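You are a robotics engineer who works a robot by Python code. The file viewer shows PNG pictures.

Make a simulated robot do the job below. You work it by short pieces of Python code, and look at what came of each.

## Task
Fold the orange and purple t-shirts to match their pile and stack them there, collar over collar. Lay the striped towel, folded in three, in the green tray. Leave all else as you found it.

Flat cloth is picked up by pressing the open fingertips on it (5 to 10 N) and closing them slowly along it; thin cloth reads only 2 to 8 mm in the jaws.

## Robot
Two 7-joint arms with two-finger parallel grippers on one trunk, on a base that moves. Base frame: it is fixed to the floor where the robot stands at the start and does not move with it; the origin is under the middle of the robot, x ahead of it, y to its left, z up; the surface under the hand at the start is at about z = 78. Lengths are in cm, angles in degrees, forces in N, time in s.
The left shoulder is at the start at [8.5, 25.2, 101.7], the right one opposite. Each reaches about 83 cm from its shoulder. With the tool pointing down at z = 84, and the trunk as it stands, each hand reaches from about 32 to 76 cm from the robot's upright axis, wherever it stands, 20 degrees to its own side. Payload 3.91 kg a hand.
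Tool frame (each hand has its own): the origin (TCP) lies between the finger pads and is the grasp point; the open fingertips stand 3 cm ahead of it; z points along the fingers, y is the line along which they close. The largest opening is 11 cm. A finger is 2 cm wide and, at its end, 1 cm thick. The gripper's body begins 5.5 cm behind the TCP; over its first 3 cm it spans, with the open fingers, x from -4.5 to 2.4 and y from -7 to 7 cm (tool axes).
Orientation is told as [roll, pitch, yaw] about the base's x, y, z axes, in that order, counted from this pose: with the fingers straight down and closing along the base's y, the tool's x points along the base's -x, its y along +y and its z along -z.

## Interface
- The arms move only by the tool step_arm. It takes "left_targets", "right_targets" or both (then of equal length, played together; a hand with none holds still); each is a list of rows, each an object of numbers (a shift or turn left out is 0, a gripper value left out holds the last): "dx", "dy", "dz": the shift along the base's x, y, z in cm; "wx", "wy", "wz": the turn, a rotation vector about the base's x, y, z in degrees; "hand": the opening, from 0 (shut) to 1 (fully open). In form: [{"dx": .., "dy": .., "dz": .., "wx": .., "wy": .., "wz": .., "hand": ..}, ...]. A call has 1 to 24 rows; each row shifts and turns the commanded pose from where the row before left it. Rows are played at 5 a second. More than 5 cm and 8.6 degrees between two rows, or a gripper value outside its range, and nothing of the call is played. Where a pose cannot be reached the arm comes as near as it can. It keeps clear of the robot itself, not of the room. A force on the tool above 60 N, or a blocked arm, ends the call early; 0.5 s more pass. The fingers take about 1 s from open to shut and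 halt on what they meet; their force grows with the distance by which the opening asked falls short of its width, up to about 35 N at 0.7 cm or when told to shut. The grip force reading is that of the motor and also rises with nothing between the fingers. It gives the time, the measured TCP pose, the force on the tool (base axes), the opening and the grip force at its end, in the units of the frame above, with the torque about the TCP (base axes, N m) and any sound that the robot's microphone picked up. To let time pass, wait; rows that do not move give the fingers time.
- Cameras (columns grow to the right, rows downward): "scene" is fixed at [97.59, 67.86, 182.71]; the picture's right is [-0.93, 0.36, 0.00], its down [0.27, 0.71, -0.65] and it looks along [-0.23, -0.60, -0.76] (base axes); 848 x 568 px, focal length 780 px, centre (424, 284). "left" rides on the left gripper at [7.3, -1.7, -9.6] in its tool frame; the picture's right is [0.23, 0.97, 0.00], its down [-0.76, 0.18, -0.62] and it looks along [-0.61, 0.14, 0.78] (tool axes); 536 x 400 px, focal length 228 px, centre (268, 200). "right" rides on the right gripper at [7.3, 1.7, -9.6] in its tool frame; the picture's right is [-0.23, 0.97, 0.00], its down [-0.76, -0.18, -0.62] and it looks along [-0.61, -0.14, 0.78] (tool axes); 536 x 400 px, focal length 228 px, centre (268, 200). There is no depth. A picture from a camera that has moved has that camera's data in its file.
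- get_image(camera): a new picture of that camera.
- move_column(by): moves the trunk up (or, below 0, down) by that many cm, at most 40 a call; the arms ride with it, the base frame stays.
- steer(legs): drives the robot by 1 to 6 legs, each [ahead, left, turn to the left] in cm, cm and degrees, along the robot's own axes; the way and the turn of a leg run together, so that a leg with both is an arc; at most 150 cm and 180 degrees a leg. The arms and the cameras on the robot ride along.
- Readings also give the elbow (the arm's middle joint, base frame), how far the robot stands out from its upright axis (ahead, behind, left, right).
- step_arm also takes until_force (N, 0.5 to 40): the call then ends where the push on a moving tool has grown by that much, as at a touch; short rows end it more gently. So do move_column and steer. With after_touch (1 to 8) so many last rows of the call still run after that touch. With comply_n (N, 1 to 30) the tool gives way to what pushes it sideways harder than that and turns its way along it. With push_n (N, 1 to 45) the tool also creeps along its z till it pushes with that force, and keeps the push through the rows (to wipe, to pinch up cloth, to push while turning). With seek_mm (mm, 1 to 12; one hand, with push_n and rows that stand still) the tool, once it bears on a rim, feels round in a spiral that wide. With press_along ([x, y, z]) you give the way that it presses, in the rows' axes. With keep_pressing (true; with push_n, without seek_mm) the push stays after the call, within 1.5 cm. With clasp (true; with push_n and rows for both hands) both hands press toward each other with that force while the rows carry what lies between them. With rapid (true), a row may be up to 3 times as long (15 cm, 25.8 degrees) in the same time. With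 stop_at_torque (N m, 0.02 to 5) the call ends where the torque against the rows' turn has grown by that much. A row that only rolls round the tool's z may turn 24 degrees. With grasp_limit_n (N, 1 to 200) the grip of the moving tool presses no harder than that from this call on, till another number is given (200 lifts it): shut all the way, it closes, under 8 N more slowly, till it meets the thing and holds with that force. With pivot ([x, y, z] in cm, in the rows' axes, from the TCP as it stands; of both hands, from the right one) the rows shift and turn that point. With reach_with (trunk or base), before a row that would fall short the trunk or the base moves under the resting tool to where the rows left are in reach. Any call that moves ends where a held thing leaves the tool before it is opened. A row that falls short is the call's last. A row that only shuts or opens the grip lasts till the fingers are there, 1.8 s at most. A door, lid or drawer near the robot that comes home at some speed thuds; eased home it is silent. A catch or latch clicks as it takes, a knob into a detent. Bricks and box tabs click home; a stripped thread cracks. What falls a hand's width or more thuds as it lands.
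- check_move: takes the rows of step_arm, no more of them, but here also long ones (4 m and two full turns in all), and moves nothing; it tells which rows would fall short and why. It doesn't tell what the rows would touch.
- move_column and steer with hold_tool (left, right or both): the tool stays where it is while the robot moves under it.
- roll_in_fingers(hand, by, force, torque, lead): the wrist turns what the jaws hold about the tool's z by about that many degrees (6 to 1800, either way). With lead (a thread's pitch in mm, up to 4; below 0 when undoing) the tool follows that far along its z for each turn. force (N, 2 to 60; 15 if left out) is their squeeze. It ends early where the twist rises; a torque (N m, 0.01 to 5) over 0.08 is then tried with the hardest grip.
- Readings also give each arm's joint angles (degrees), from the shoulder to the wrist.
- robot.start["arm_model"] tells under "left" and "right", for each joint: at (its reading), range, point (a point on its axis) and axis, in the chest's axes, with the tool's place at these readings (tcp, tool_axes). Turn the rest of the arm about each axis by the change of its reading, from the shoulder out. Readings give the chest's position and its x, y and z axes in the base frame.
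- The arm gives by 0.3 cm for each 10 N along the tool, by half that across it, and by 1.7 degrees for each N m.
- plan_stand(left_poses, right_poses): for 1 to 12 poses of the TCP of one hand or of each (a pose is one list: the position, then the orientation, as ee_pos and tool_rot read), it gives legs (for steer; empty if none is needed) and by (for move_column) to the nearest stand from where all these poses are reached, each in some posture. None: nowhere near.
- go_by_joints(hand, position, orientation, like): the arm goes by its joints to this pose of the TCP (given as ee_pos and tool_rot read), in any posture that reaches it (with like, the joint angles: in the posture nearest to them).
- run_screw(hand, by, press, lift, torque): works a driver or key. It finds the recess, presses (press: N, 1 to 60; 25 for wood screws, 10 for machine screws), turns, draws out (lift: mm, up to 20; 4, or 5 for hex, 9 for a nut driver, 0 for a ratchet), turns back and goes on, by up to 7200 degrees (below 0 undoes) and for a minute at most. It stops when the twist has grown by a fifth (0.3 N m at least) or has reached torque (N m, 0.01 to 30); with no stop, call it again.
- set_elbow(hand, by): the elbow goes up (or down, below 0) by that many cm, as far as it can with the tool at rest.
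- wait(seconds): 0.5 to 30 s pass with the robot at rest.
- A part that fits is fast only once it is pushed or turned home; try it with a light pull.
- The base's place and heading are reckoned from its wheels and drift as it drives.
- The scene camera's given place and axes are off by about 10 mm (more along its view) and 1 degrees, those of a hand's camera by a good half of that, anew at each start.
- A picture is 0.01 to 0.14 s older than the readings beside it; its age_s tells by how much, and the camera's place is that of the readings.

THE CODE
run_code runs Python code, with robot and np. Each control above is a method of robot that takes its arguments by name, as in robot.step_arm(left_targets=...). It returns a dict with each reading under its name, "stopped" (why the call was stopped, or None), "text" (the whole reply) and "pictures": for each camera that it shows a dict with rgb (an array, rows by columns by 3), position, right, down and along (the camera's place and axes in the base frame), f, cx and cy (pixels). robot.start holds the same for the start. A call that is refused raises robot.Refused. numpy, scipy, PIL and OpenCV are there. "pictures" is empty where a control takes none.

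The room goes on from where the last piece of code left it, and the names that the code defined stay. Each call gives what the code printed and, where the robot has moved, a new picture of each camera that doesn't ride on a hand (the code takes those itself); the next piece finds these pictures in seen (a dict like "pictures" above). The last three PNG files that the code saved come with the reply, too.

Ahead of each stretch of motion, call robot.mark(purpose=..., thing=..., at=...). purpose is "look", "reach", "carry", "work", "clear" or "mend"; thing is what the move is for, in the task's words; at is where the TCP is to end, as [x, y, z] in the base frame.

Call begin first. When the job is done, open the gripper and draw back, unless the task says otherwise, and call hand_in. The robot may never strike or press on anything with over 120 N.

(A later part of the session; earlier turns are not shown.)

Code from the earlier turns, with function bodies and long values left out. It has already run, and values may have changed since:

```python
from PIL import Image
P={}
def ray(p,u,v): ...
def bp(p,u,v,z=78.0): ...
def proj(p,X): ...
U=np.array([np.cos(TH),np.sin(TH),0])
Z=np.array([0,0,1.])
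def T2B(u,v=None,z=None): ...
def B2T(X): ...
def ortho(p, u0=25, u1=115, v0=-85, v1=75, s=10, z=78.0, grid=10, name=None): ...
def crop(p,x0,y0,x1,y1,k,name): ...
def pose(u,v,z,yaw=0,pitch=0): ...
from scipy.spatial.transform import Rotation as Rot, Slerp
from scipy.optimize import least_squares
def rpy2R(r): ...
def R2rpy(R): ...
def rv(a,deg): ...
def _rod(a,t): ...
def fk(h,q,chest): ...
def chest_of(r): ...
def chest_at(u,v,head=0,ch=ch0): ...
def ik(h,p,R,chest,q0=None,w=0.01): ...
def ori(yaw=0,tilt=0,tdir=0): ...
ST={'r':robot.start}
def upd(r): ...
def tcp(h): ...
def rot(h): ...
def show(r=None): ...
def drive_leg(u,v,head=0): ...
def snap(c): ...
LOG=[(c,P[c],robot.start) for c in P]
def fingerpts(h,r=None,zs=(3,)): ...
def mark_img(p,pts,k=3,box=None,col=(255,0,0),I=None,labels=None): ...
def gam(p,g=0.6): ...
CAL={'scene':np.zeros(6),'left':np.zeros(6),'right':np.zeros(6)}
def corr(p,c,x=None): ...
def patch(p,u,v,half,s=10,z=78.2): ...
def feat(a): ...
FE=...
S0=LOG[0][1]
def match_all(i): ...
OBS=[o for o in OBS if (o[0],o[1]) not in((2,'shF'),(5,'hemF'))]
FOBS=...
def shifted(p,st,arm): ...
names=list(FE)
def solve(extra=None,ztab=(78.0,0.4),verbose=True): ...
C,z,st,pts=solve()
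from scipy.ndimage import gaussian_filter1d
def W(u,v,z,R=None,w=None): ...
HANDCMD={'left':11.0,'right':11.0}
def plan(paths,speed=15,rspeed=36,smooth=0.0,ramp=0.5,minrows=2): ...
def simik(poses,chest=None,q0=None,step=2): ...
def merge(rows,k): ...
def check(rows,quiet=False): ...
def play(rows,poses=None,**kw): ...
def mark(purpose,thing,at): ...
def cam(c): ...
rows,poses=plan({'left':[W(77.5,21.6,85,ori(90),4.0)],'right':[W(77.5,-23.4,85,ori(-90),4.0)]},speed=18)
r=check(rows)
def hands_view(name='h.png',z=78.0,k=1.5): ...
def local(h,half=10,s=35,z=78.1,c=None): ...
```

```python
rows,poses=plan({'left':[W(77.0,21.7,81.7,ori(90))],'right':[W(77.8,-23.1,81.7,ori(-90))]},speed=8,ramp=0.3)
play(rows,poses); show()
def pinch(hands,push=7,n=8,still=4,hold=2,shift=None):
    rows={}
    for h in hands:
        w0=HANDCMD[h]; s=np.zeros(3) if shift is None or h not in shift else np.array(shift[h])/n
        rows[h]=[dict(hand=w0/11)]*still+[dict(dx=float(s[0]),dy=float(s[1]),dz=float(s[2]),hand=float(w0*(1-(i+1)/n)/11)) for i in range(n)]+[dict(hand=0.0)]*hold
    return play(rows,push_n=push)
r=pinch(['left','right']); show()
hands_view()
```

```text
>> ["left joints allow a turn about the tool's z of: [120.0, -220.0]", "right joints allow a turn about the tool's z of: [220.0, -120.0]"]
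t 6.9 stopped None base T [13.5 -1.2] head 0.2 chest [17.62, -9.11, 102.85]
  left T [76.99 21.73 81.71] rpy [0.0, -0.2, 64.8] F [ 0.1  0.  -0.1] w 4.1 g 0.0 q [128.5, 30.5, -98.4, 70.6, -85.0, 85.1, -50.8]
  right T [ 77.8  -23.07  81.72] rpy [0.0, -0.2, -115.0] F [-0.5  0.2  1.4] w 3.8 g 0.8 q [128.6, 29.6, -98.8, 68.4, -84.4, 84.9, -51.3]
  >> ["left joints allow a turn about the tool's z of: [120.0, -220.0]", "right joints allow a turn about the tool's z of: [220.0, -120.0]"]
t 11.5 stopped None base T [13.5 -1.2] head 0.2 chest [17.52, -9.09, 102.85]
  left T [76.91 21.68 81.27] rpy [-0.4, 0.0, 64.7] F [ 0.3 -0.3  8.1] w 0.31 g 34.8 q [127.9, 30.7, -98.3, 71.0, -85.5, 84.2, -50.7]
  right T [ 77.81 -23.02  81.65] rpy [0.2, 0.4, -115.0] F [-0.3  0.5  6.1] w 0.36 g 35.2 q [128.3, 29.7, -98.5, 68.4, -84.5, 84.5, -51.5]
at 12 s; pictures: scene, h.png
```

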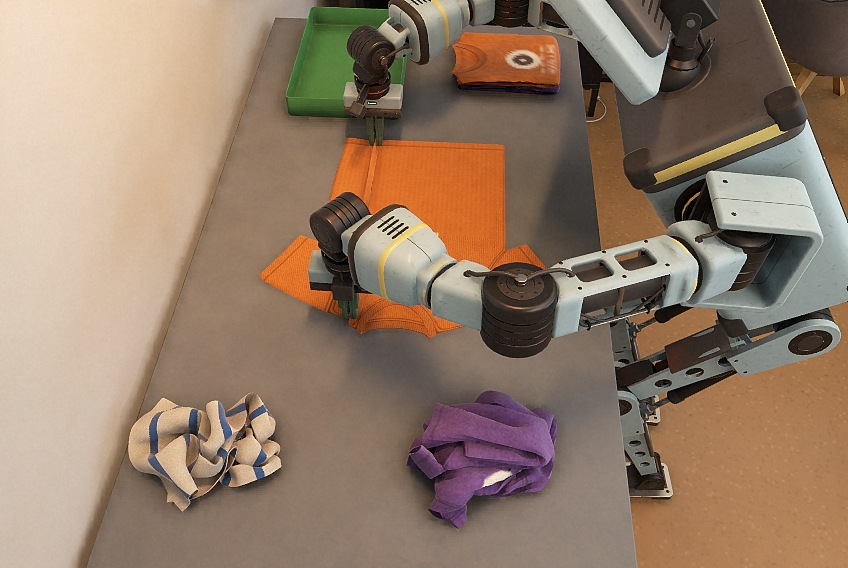

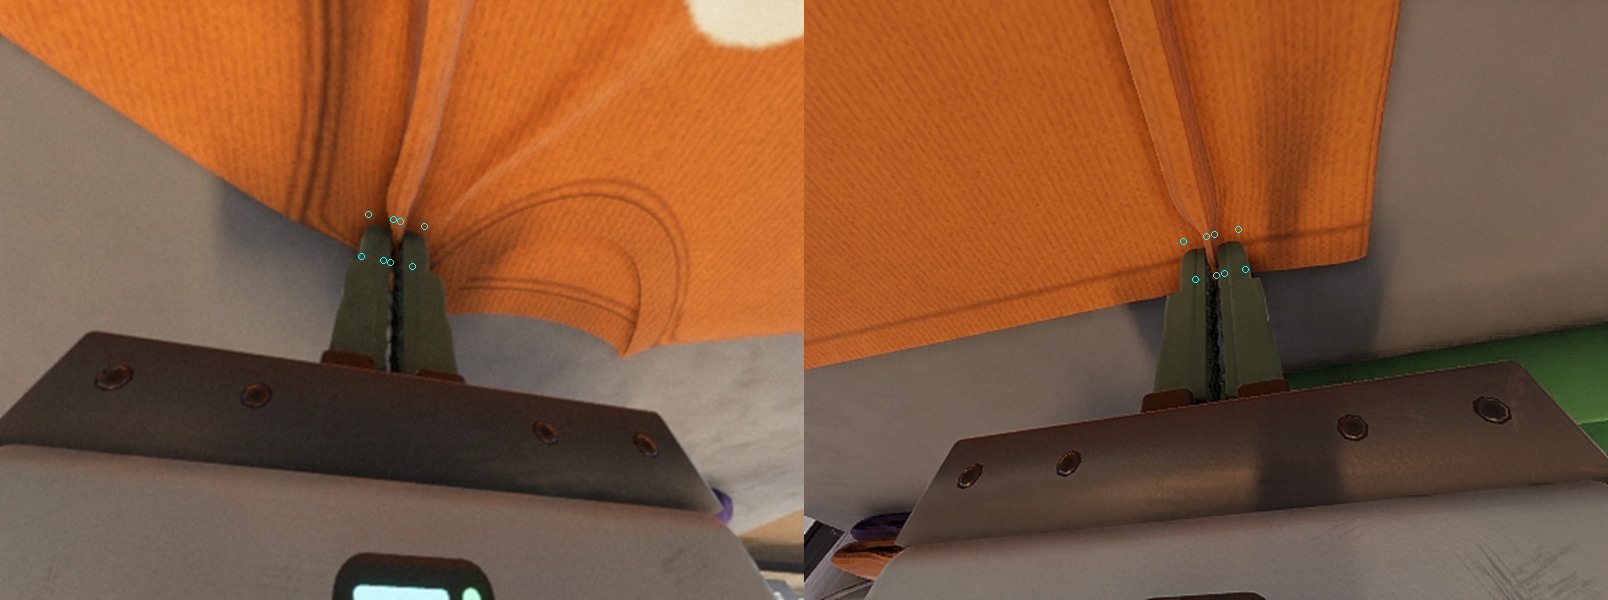

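```python
def both(u,z,t,vl=21.8,vr=-23.1,du=0.4,w=None):
    return W(u-du,vl,z,ori(90,t,0),w),W(u+du,vr,z,ori(-90,t,0),w)
def two(lst): return {'left':[a for a,b in lst],'right':[b for a,b in lst]}
rows,poses=plan(two([both(78,88,5),both(82,105,28),both(87,120.5,50)]),speed=16,smooth=0.25)
simik(poses); r=check(rows)
if 'every row' in r['text']:
    mark('work','orange t-shirt',T2B(87,21.8,120.5)); play(rows,poses); show(); hands_view()
    S=cam('scene'); crop(S,150,0,550,330,3,'c1.png')
```

```text
left rows 16 end q [ 156.   24.  -89.   55. -100.   74.  -58.] elbow [ 48.  35. 118.] bad []
right rows 16 end q [ 156.   23.  -90.   52. -100.   74.  -58.] elbow [ 49. -36. 118.] bad []
check(k=1): every row is in reach
  >> ["left joints allow a turn about the tool's z of: [110.0, -230.0]", "right joints allow a turn about the tool's z of: [230.0, -110.0]"]
  !! off left 0.46 0.5
  !! off right 0.43 0.3
t 15.5 stopped None base T [13.5 -1.2] head 0.2 chest [17.62, -9.15, 102.83]
  left T [ 86.62  21.83 120.04] rpy [-49.8, -0.1, 65.5] F [-0.3 -0.1  0.6] w 0.3 g 35.0 q [155.0, 24.1, -87.8, 56.1, -102.0, 75.3, -56.8]
  right T [ 87.39 -23.13 120.07] rpy [49.8, -0.2, -115.1] F [-1.  -0.  -1.3] w 0.35 g 34.9 q [155.1, 23.1, -88.7, 53.8, -101.4, 74.5, -57.8]
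at 16 s; pictures: scene, h.png, c1.png
```

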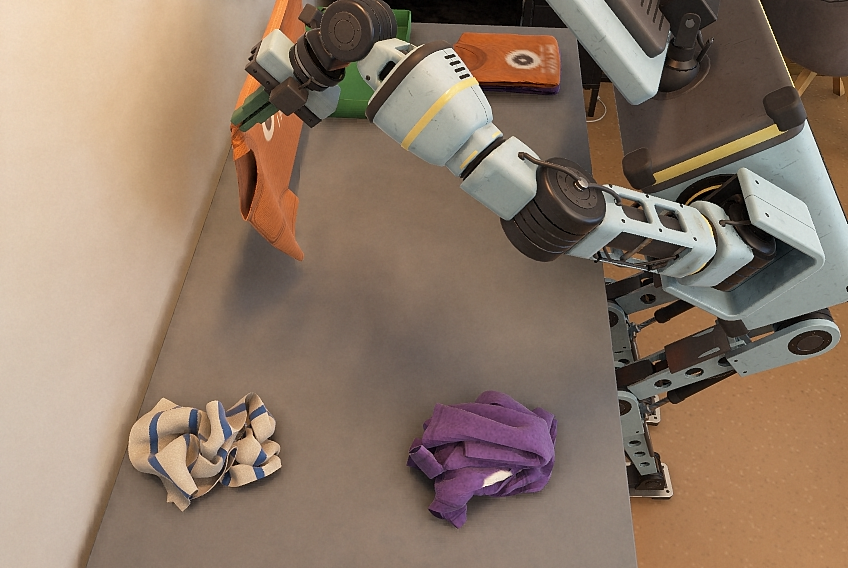

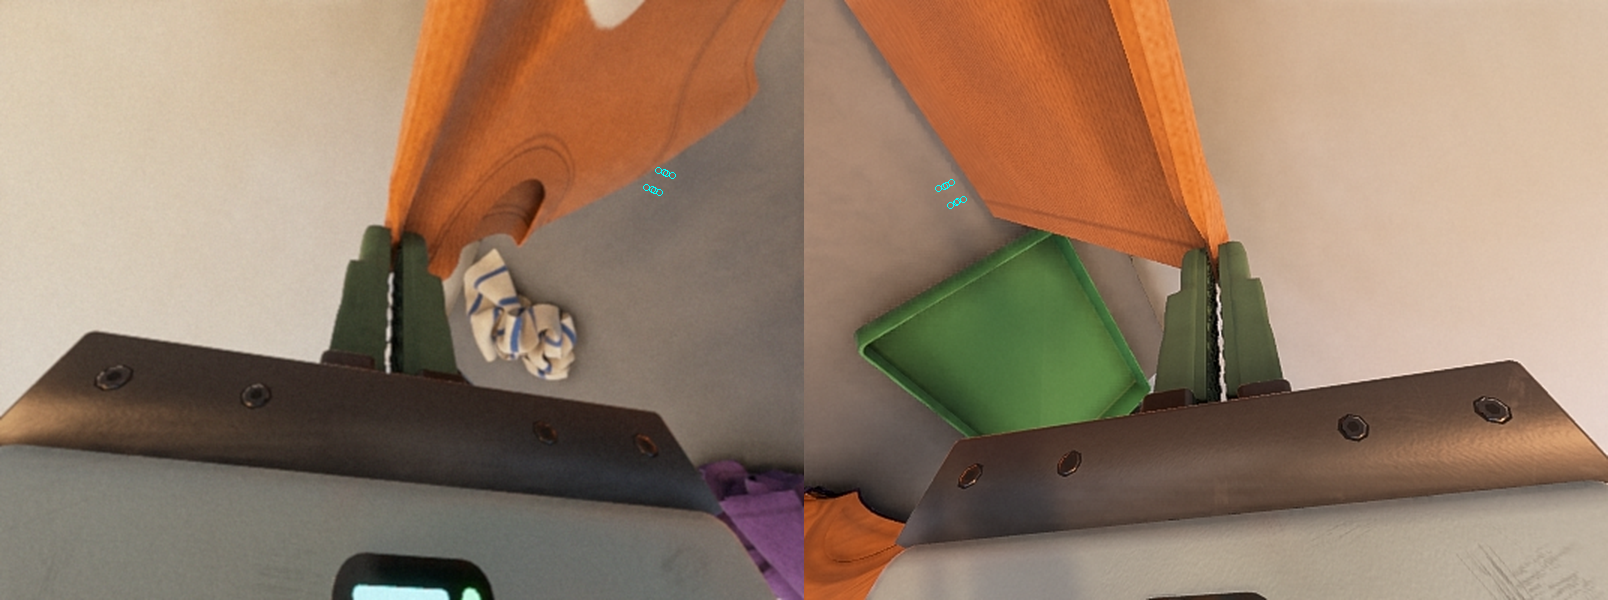

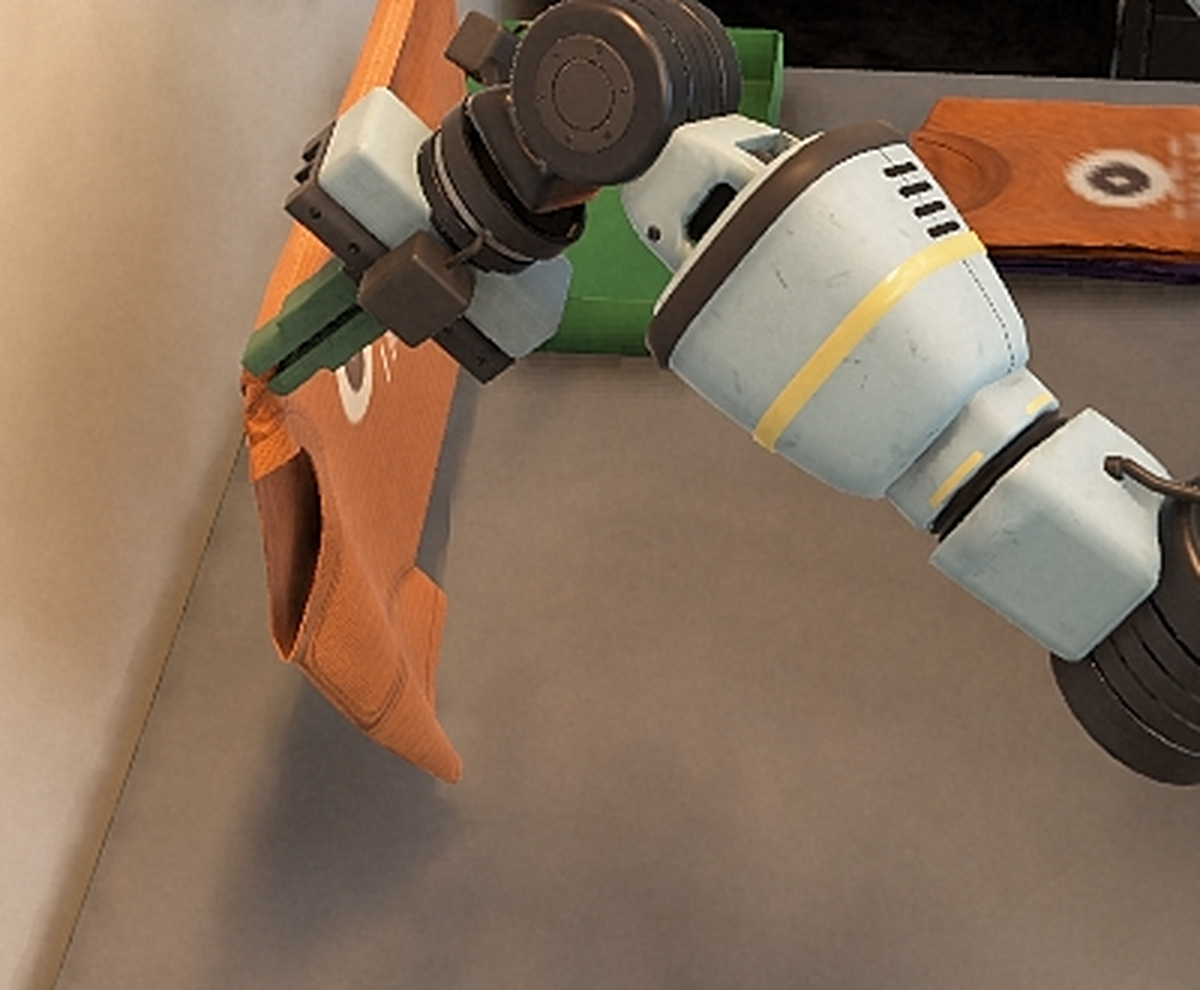

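```python
def tri(obs):
    A=np.zeros((3,3));b=np.zeros(3)
    for p,u,v in obs:
        o,d=ray(p,u,v); d/=np.linalg.norm(d); M=np.eye(3)-np.outer(d,d); A+=M; b+=M@o
    X=np.linalg.solve(A,b)
    err=[np.linalg.norm(np.cross(X-ray(p,u,v)[0],ray(p,u,v)[1]/np.linalg.norm(ray(p,u,v)[1]))) for p,u,v in obs]
    return B2T(X).round(1),np.round(err,2)
L=corr(P['left'],'left'); Rr=corr(P['right'],'right')
print(tri([(S,303,260),(L,504,61)]))
for ue,te in((48,0),(48,15),(50,15),(50,25),(52,25)):
    rows,poses=plan(two([both(83,115.5,50),both(74,107.5,42),both(62,96,30),both(ue,82.2,te)]),speed=14,smooth=0.25)
    print(ue,te); simik(poses,step=4); r=check(rows)
```

```text
(array([86.4, 12.3, 80.8]), array([0.16, 0.16]))
48 0
left rows 22 end q [ 136.   59. -103.  142.  -89.   83.   -8.] elbow [ 40.  52. 105.] bad []
right rows 22 end q [ 137.   59. -104.  141.  -89.   83.   -8.] elbow [ 41. -53. 105.] bad []
check(k=1): every row is in reach
48 15
left rows 22 end q [ 135.   58. -104.  142. -101.   82.   -5.] elbow [ 41.  51. 105.] bad [(20, np.float64(3.0), np.float64(3.5)), (22, np.float64(3.7), np.float64(4.4))]
right rows 22 end q [ 135.   57. -104.  142. -102.   82.   -4.] elbow [ 42. -52. 105.] bad [(20, np.float64(2.5), np.float64(3.0)), (22, np.float64(3.3), np.float64(3.8))]
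check(k=1): left hand would fall short: row 18, 19, 20, 21 (row 18: joint 4 at its end (1 is at the shoulder); short by 0.5 cm and 0.0 degrees; the last pose is in reach with the trunk moved by 15.0 cm; with reach_with the robot looks for a place from which the rows are in reach)
right hand would fall short: row 19, 20, 21 (row 19: joint 4 at its end (1 is at the shoulder); short by 2.0 cm and 1.0 degrees; the last pose is in reach with the trunk moved by 10.0 cm; with reach_with the robot looks for a place from which the rows are in reach)
50 15
left rows 22 end q [ 135.   59. -104.  142. -103.   82.   -6.] elbow [ 41.  51. 105.] bad [(20, np.float64(1.7), np.float64(2.0)), (22, np.float64(2.3), np.float64(2.7))]
right rows 22 end q [ 136.   58. -104.  142. -103.   81.   -5.] elbow [ 42. -53. 105.] bad [(20, np.float64(1.2), np.float64(1.5)), (22, np.float64(1.8), np.float64(2.1))]
check(k=1): left hand would fall short: row 20, 21 (row 20: joint 4 at its end (1 is at the shoulder); short by 2.7 cm and 2.0 degrees; the last pose is in reach with the trunk moved by 10.0 cm; with reach_with the robot looks for a place from which the rows are in reach)
right hand would fall short: row 20, 21 (row 20: joint 4 at its end (1 is at the shoulder); short by 1.4 cm and 1.0 degrees; the last pose is in reach with the trunk moved by 5.0 cm; with reach_with the robot looks for a place from which the rows are in reach)
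50 25
left rows 22 end q [ 134.   57. -105.  142. -113.   81.   -3.] elbow [ 41.  51. 104.] bad [(20, np.float64(3.8), np.float64(4.2)), (22, np.float64(4.6), np.float64(5.1))]
right rows 22 end q [ 134.   57. -104.  142. -113.   81.   -2.] elbow [ 42. -52. 104.] bad [(20, np.float64(3.3), np.float64(3.7)), (22, np.float64(4.2), np.float64(4.6))]
check(k=1): left hand would fall short: row 18, 19, 20, 21, 22 (row 18: joint 4 at its end (1 is at the shoulder); short by 1.1 cm and 0.0 degrees; the last pose is in reach with the trunk moved by 15.0 cm; with reach_with the robot looks for a place from which the rows are in reach)
right hand would fall short: row 19, 20, 21 (row 19: joint 4 at its end (1 is at the shoulder); short by 2.9 cm and 1.0 degrees; the last pose is in reach with the trunk moved by 15.0 cm; with reach_with the robot looks for a place from which the rows are in reach)
52 25
left rows 21 end q [ 134.   58. -105.  142. -114.   81.   -3.] elbow [ 41.  51. 104.] bad [(20, np.float64(3.0), np.float64(3.3)), (21, np.float64(3.2), np.float64(3.4))]
right rows 21 end q [ 134.   58. -105.  142. -115.   81.   -2.] elbow [ 42. -53. 104.] bad [(20, np.float64(2.5), np.float64(2.7)), (21, np.float64(2.7), np.float64(2.9))]
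check(k=1): left hand would fall short: row 18, 19, 20 (row 18: joint 4 at its end (1 is at the shoulder); short by 1.4 cm and 0.0 degrees; the last pose is in reach with the trunk moved by 10.0 cm; with reach_with the robot looks for a place from which the rows are in reach)
right hand would fall short: row 19, 20 (row 19: joint 4 at its end (1 is at the shoulder); short by 2.8 cm and 1.0 degrees; the last pose is in reach with the trunk moved by 10.0 cm; with reach_with the robot looks for a place from which the rows are in reach)
at 16 s; pictures: scene
```

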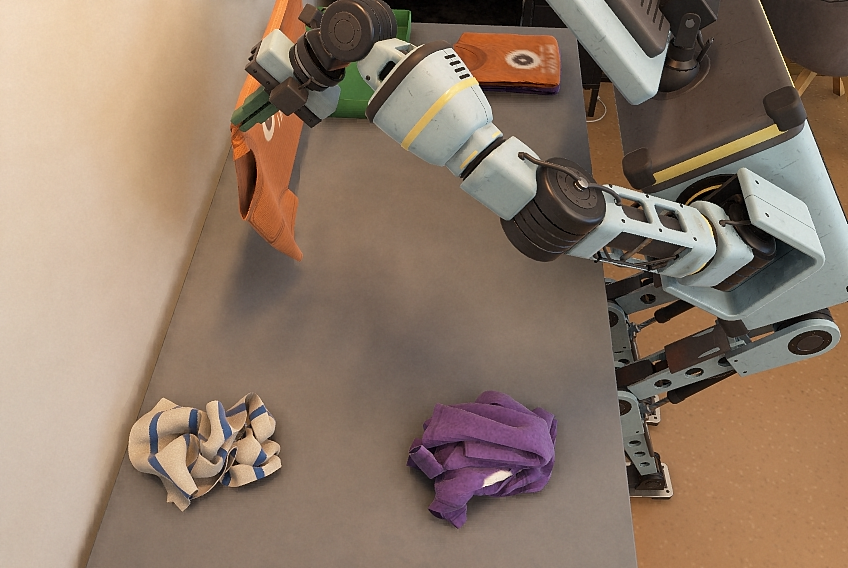

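```python
mark('work','orange t-shirt',T2B(48.5,21.8,82.3))
rows,poses=plan(two([both(84,116,50),both(76,110,44),both(68,102,34)]),speed=14,smooth=0.2)
play(rows,poses); show(); hands_view()
S=cam('scene'); crop(S,200,30,600,360,3,'c1.png')
```

```text
>> ["left joints allow a turn about the tool's z of: [140.0, -200.0]", "right joints allow a turn about the tool's z of: [200.0, -140.0]"]
t 19.1 stopped None base T [13.5 -1.2] head 0.2 chest [17.6, -9.14, 102.87]
  left T [ 67.51  21.87 101.98] rpy [-34.0, 0.3, 65.1] F [0.1 0.  0.4] w 0.3 g 35.1 q [147.3, 51.0, -87.9, 116.1, -99.4, 86.7, -24.9]
  right T [ 68.38 -23.11 102.  ] rpy [34.0, -0.1, -114.9] F [-0.7  0.  -0.9] w 0.34 g 34.9 q [148.0, 50.2, -89.2, 114.6, -99.5, 86.3, -25.1]
at 20 s; pictures: scene, h.png, c1.png
```

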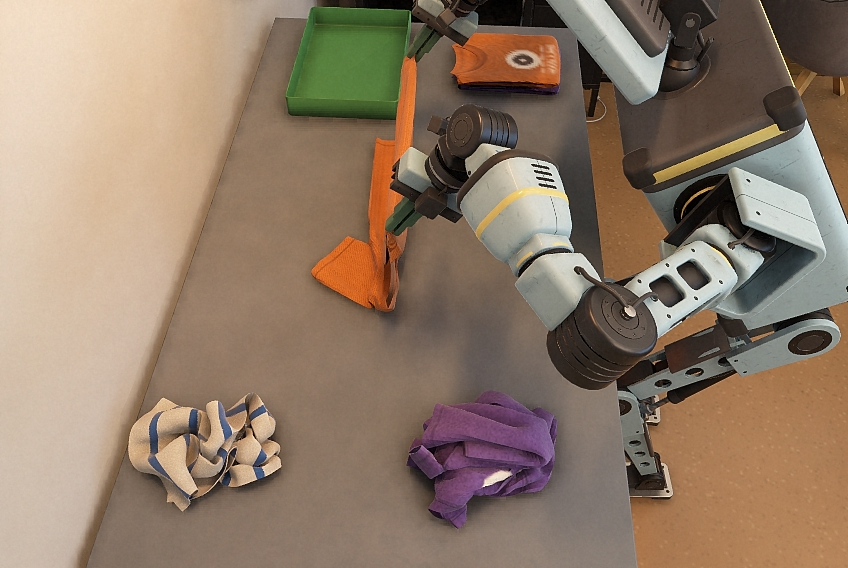

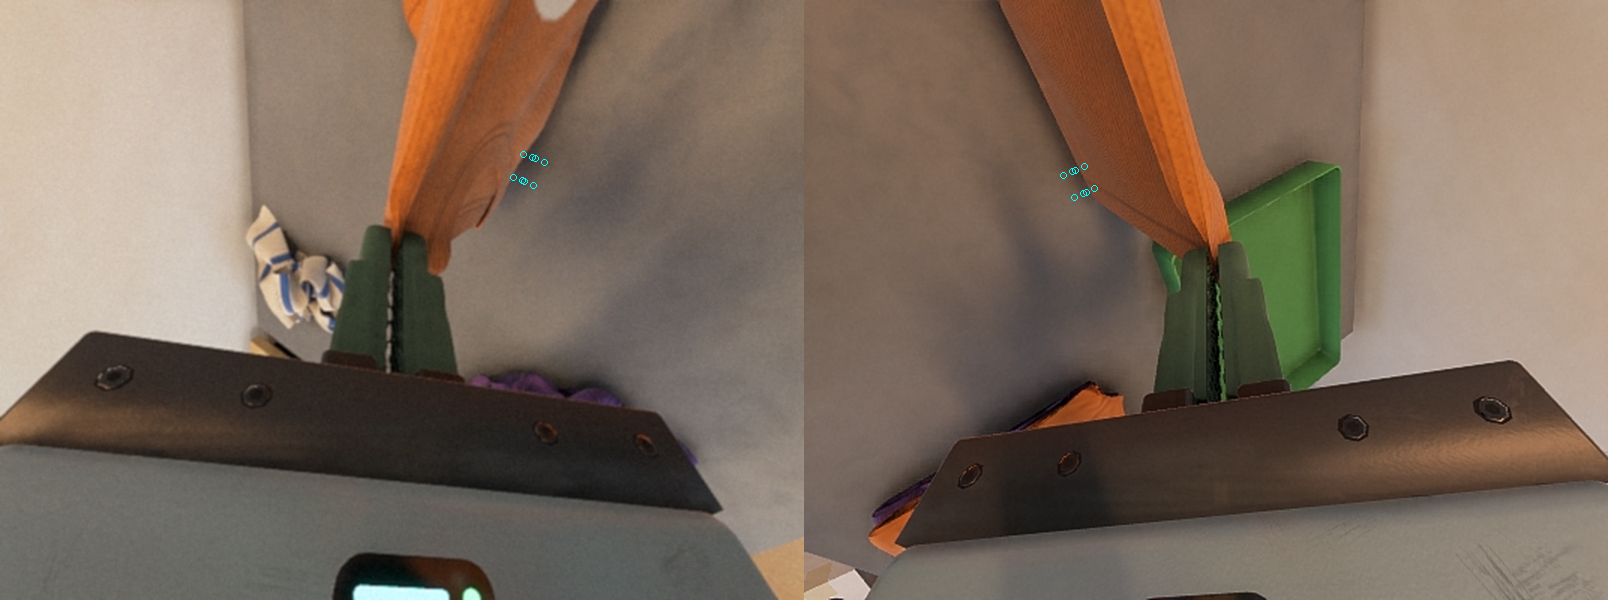

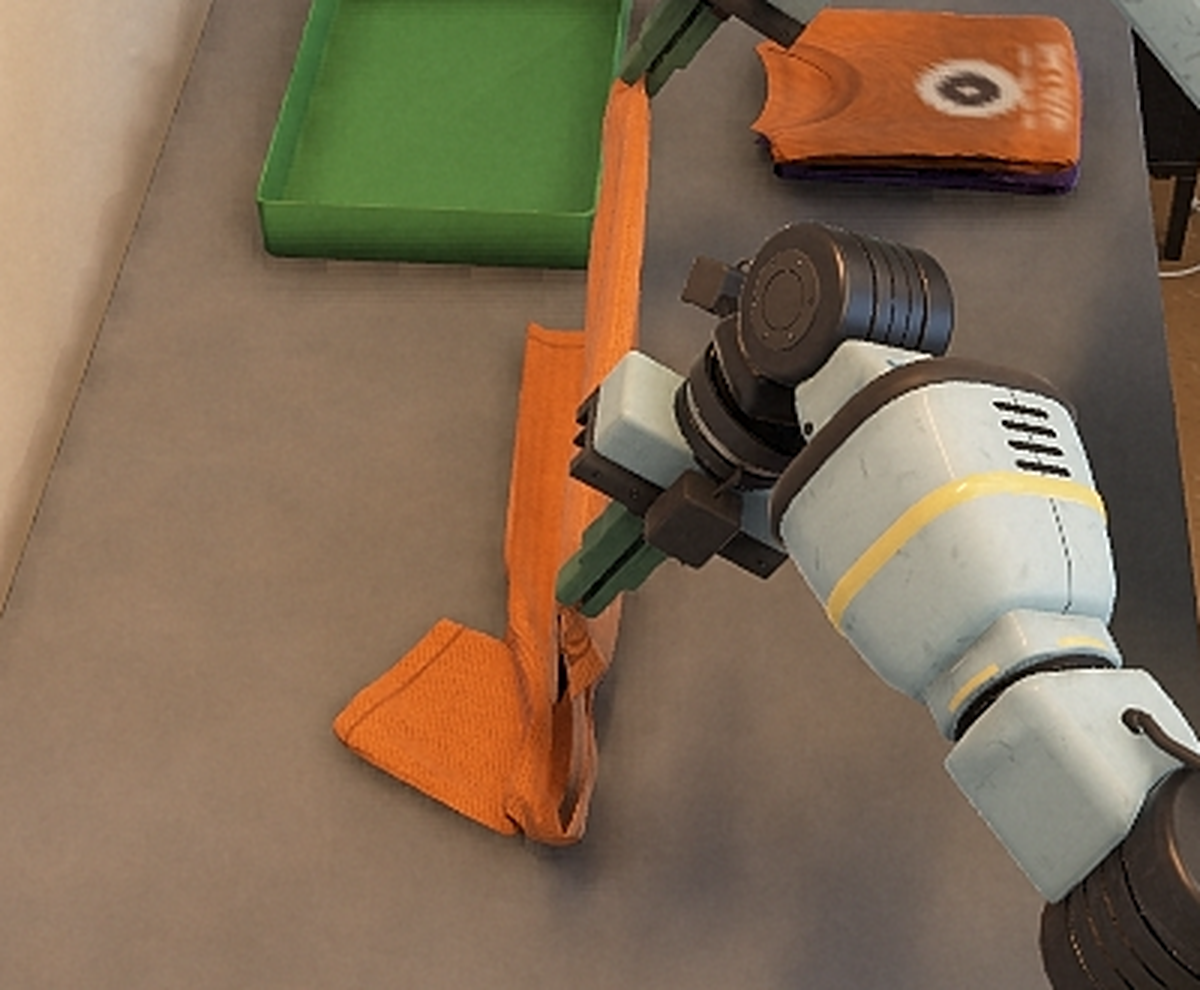

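```python
rows,poses=plan(two([both(60,97,22),both(52,89.5,6),both(47.6,82.6,-1)]),speed=12,smooth=0.2)
simik(poses,step=3); r=check(rows)
if 'every row' in r['text']:
    play(rows,poses); show(); hands_view()
    S=cam('scene'); crop(S,250,80,650,380,3,'c1.png')
```

```text
left rows 15 end q [132.  60. -99. 142. -88.  86.  -8.] elbow [ 40.  52. 104.] bad []
right rows 15 end q [ 133.   59. -100.  141.  -88.   85.   -8.] elbow [ 41. -53. 104.] bad []
check(k=1): every row is in reach
  >> ["left joints allow a turn about the tool's z of: [160.0, -180.0]", "right joints allow a turn about the tool's z of: [180.0, -160.0]"]
t 23.4 stopped None base T [13.5 -1.2] head 0.2 chest [17.61, -9.14, 102.85]
  left T [47.27 21.84 82.61] rpy [0.9, 0.1, 65.1] F [ 0.2 -0.5 -0.1] w 0.29 g 34.3 q [133.5, 59.9, -99.6, 142.6, -88.1, 85.3, -8.1]
  right T [ 48.05 -23.09  82.63] rpy [-1.1, 0.0, -114.9] F [-0.3  0.2  0.1] w 0.33 g 35.0 q [133.0, 59.1, -99.1, 141.3, -87.9, 85.6, -8.0]
at 23 s; pictures: scene, h.png, c1.png
```

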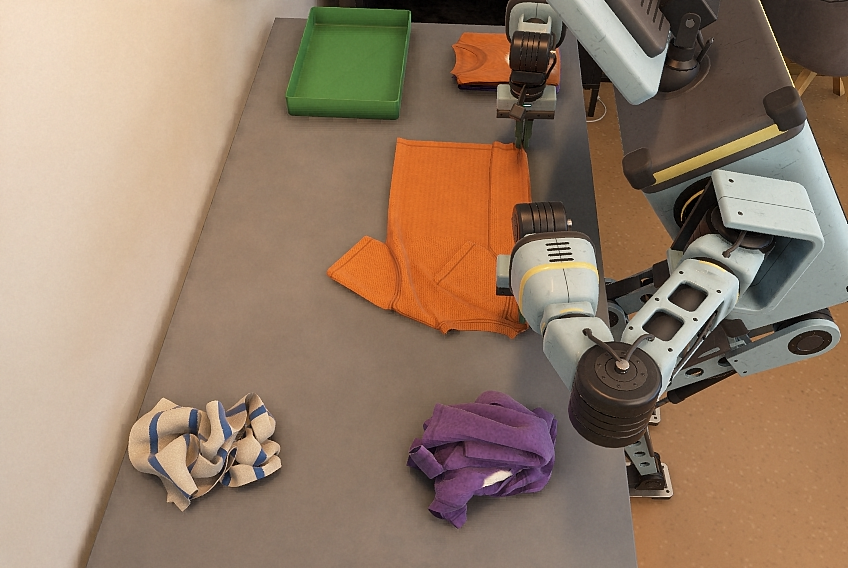

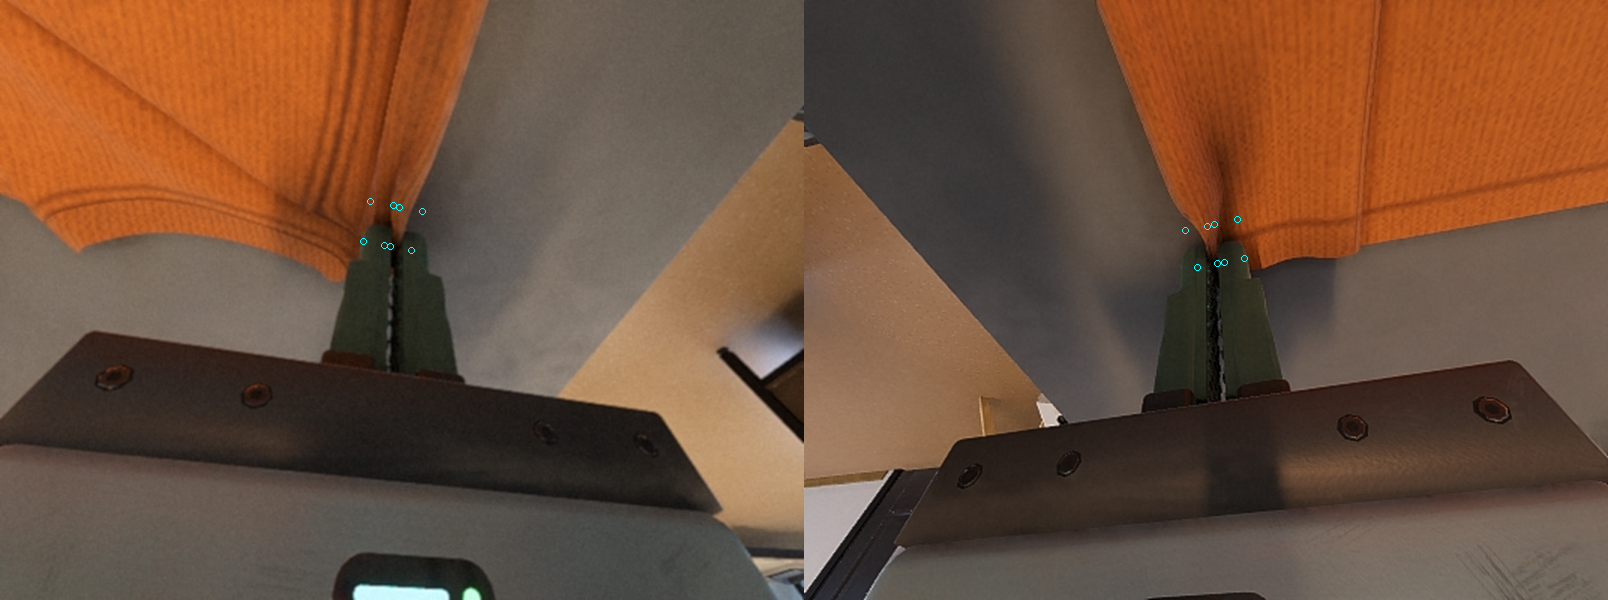

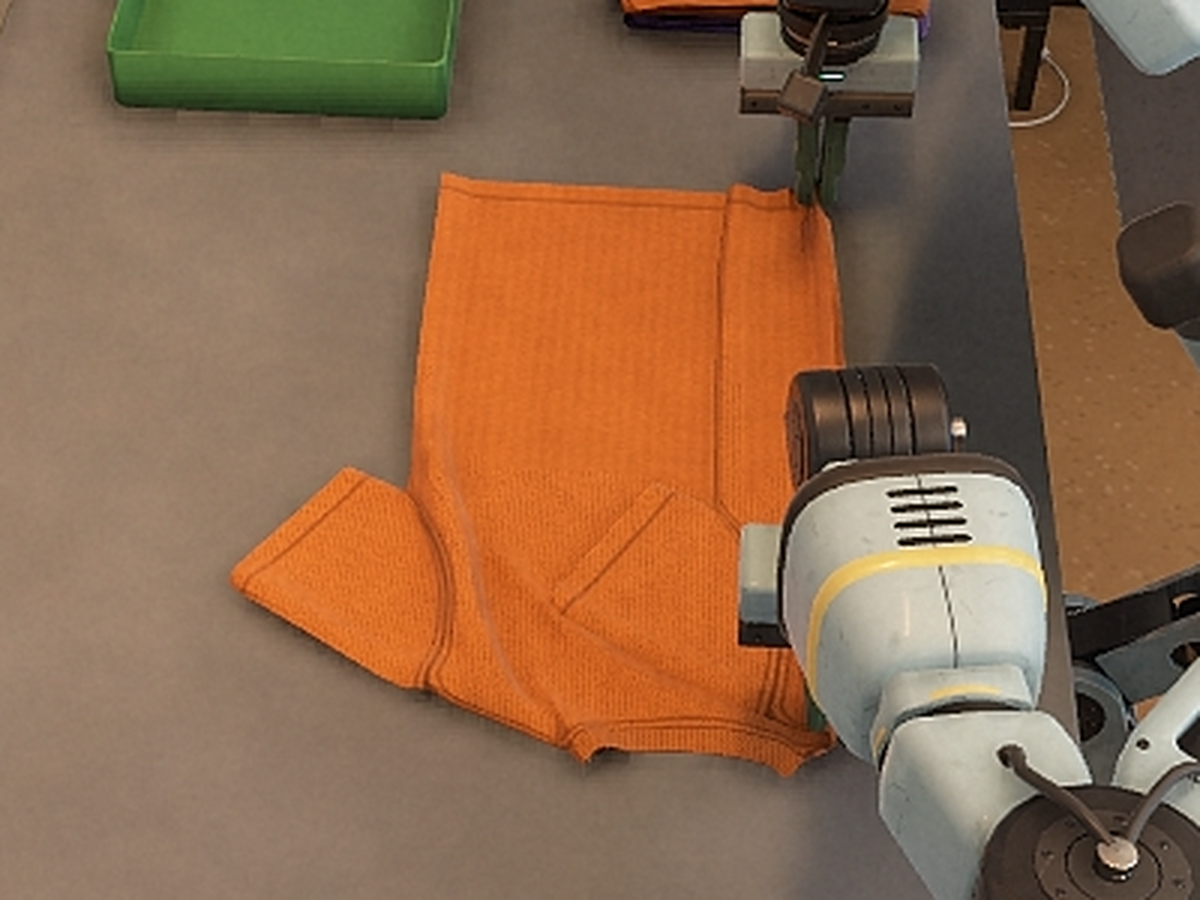

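```python
mark('clear','orange t-shirt',T2B(60,18,92))
rows,poses=plan(two([both(47.6,82.6,-1,w=3.5),both(48,87,0,w=4)]),speed=10,ramp=0.3)
play(rows,poses); show(); hands_view()
S=cam('scene'); ortho(S,38,92,-32,32,s=20,z=78.2,grid=5,name='o0.png')
```

```text
>> ["left joints allow a turn about the tool's z of: [160.0, -180.0]", "right joints allow a turn about the tool's z of: [180.0, -160.0]"]
t 25.1 stopped None base T [13.5 -1.2] head 0.2 chest [17.61, -9.12, 102.93]
  left T [47.56 21.8  87.08] rpy [0.3, -0.3, 65.1] F [ 0.2 -0.1 -0.1] w 3.9 g 0.1 q [138.6, 59.6, -95.0, 141.6, -79.9, 89.2, -8.6]
  right T [ 48.45 -23.09  86.99] rpy [-0.2, 0.2, -114.9] F [-0.3 -0.3 -0.1] w 3.92 g 0.0 q [139.1, 59.2, -95.9, 140.5, -80.3, 88.3, -9.1]
at 25 s; pictures: scene, h.png, o0.png
```

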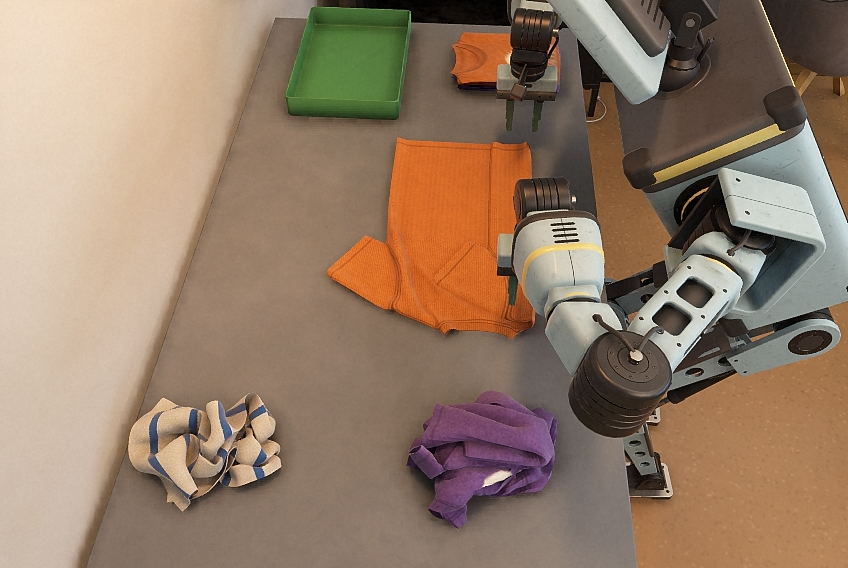

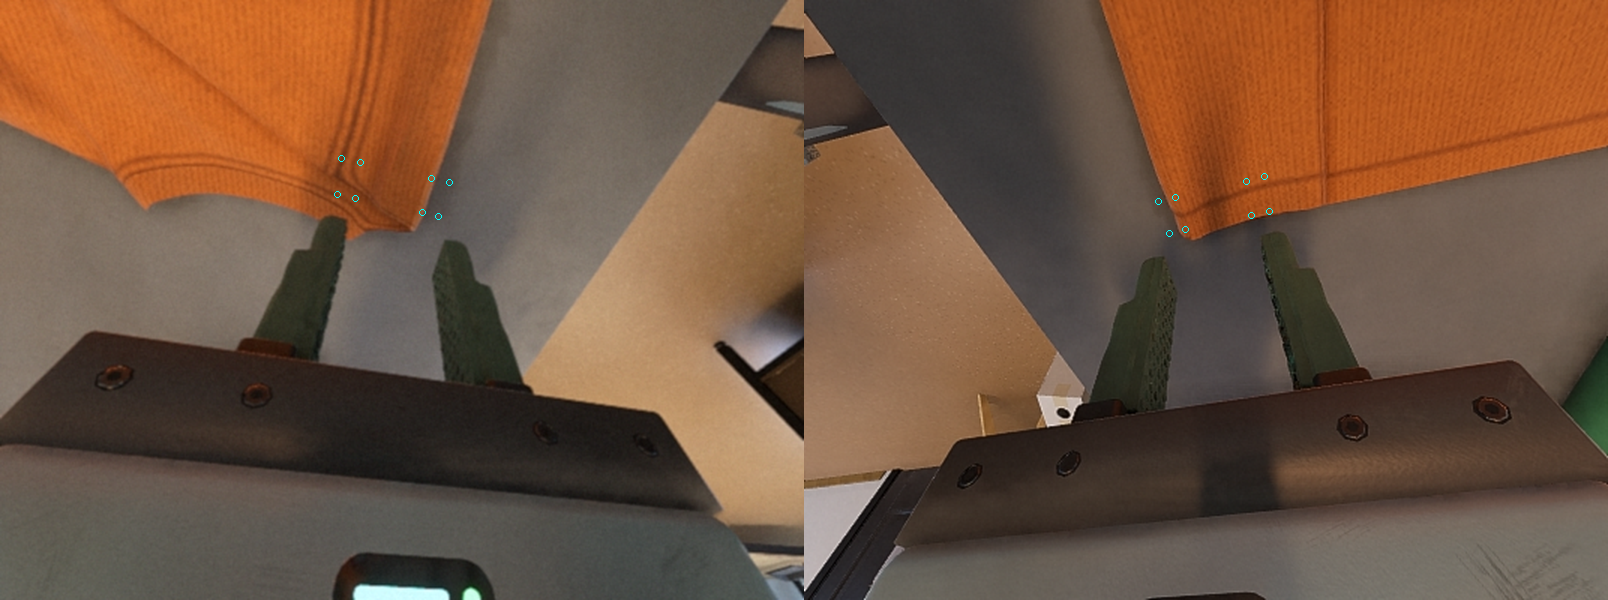

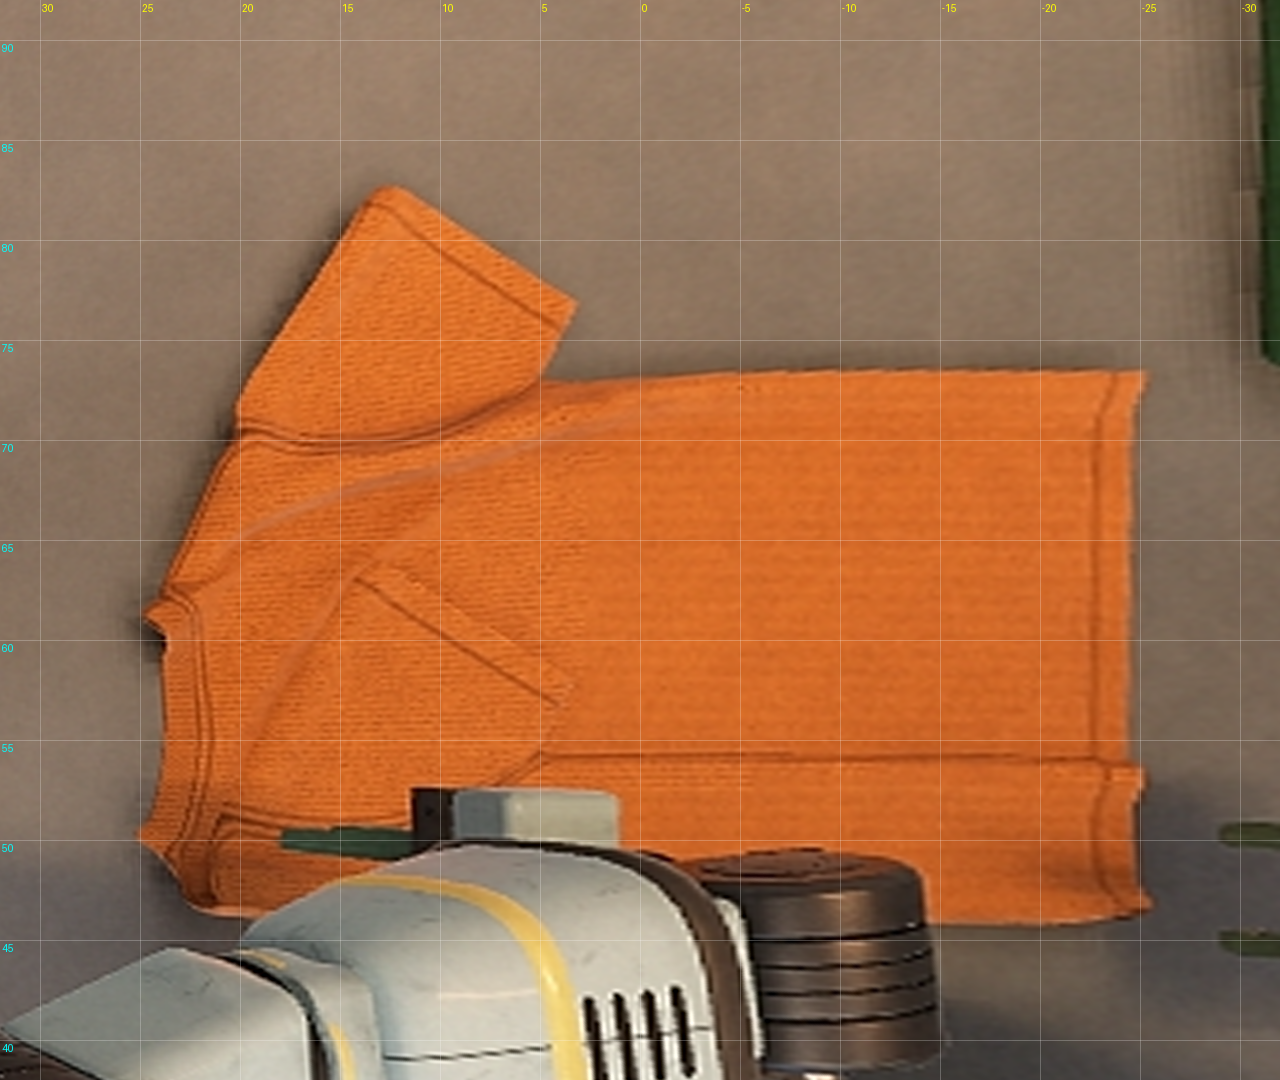

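```python
mark('reach','orange t-shirt',T2B(79.6,11.8,81.3))
rows,poses=plan({'left':[W(64,17,88,ori(90),3),W(79.6,11.8,84.5,ori(90),3)],'right':[W(60,-23.1,88,ori(-90),3),W(71.6,-23.0,84.5,ori(-90),3)]},speed=20,smooth=0.2)
simik(poses,step=3); r=check(rows)
if 'every row' in r['text']:
    play(rows,poses); show(); hands_view(z=78.4)
    Image.fromarray(np.hstack([local('left',z=78.3),local('right',z=78.6)])).save('o1.png')
```

```text
left rows 11 end q [129.  14. -96.  55. -83.  88. -50.] elbow [ 54.  29. 104.] bad []
right rows 11 end q [132.  39. -98.  88. -84.  87. -41.] elbow [ 49. -44. 105.] bad []
check(k=1): every row is in reach
  >> ["left joints allow a turn about the tool's z of: [120.0, -220.0]", "right joints allow a turn about the tool's z of: [210.0, -130.0]"]
t 27.9 stopped None base T [13.5 -1.2] head 0.2 chest [17.63, -9.12, 102.83]
  left T [79.62 11.73 84.43] rpy [0.0, 0.1, 65.1] F [ 0.2 -0.2  0. ] w 3.1 g 0.1 q [129.0, 13.6, -95.5, 54.7, -83.9, 88.6, -49.5]
  right T [ 71.59 -23.03  84.5 ] rpy [0.1, -0.1, -114.8] F [-0.5 -0.2 -0.6] w 3.02 g 0.0 q [131.5, 38.7, -96.9, 88.4, -84.8, 87.5, -40.5]
at 28 s; pictures: scene, h.png, o1.png
```

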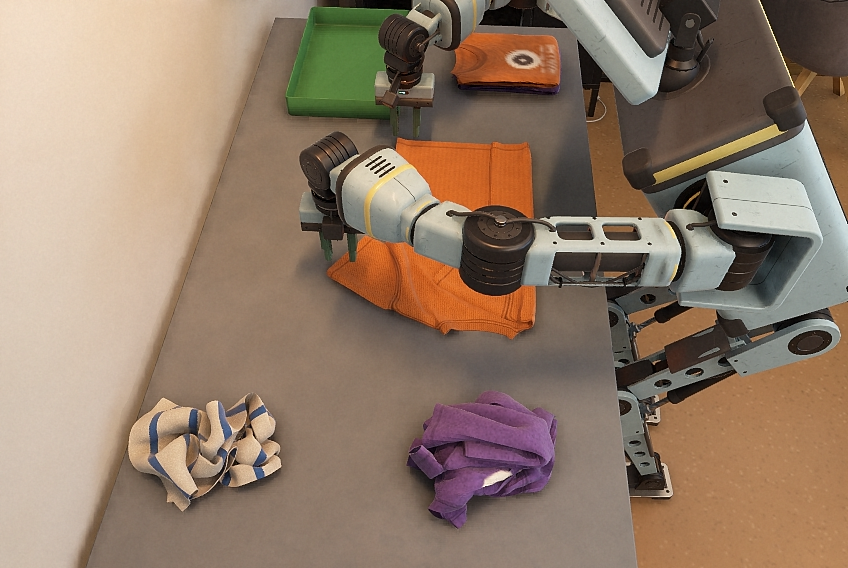

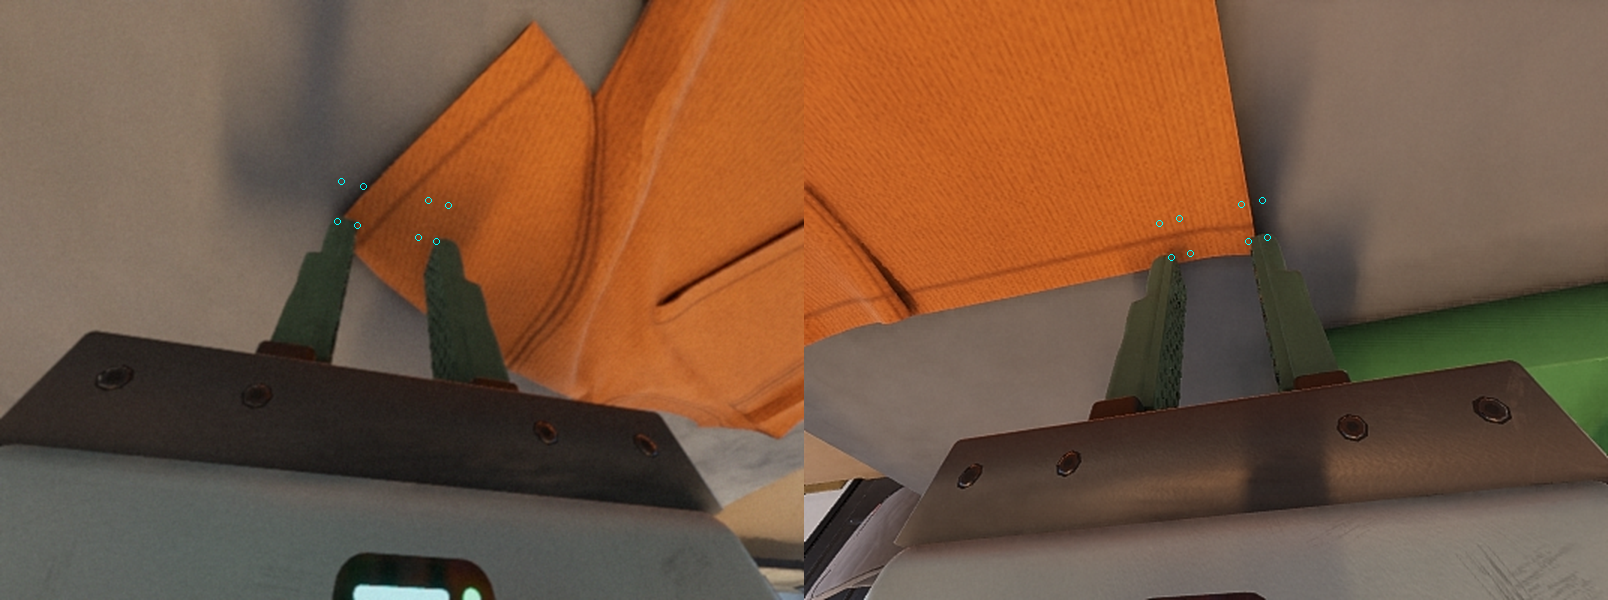

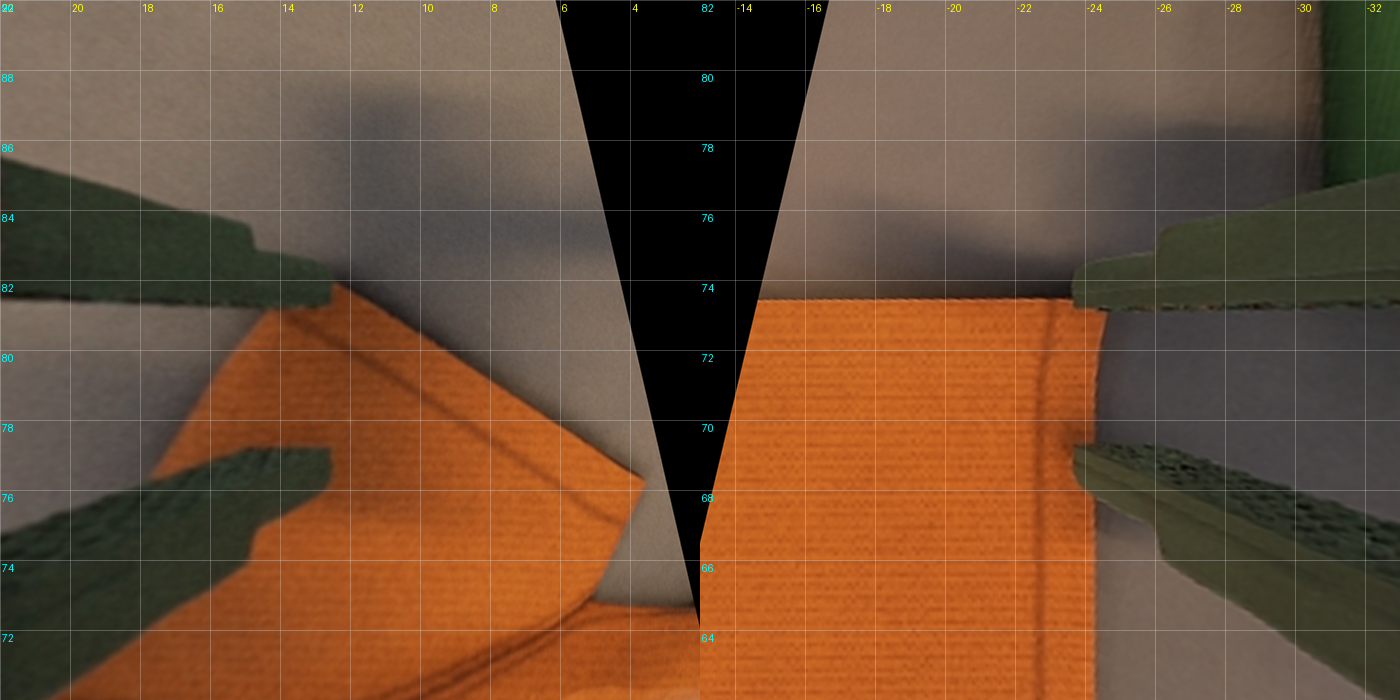

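```python
rows,poses=plan({'left':[W(79.3,12.3,81.7,ori(90))],'right':[W(71.3,-23.0,81.95,ori(-90))]},speed=8,ramp=0.3)
play(rows,poses)
r=pinch(['left','right'],n=6,still=3,shift={'left':-1.3*U,'right':-1.3*U}); show()
hands_view(z=78.4)
```

```text
>> ["left joints allow a turn about the tool's z of: [120.0, -220.0]", "right joints allow a turn about the tool's z of: [210.0, -130.0]"]
  >> ["left joints allow a turn about the tool's z of: [120.0, -220.0]", "right joints allow a turn about the tool's z of: [210.0, -130.0]"]
t 31.4 stopped None base T [13.5 -1.2] head 0.2 chest [17.56, -9.09, 102.89]
  left T [78.11 12.29 81.3 ] rpy [-0.3, 0.2, 65.1] F [2.1 0.1 6.8] w 0.19 g 35.1 q [126.5, 17.2, -96.4, 61.8, -85.8, 85.3, -45.9]
  right T [ 70.07 -22.95  81.67] rpy [0.3, -0.1, -114.9] F [ 1.7 -0.   6.8] w 0.29 g 5.2 q [129.6, 40.4, -98.9, 92.7, -86.8, 84.0, -37.9]
at 31 s; pictures: scene, h.png
```

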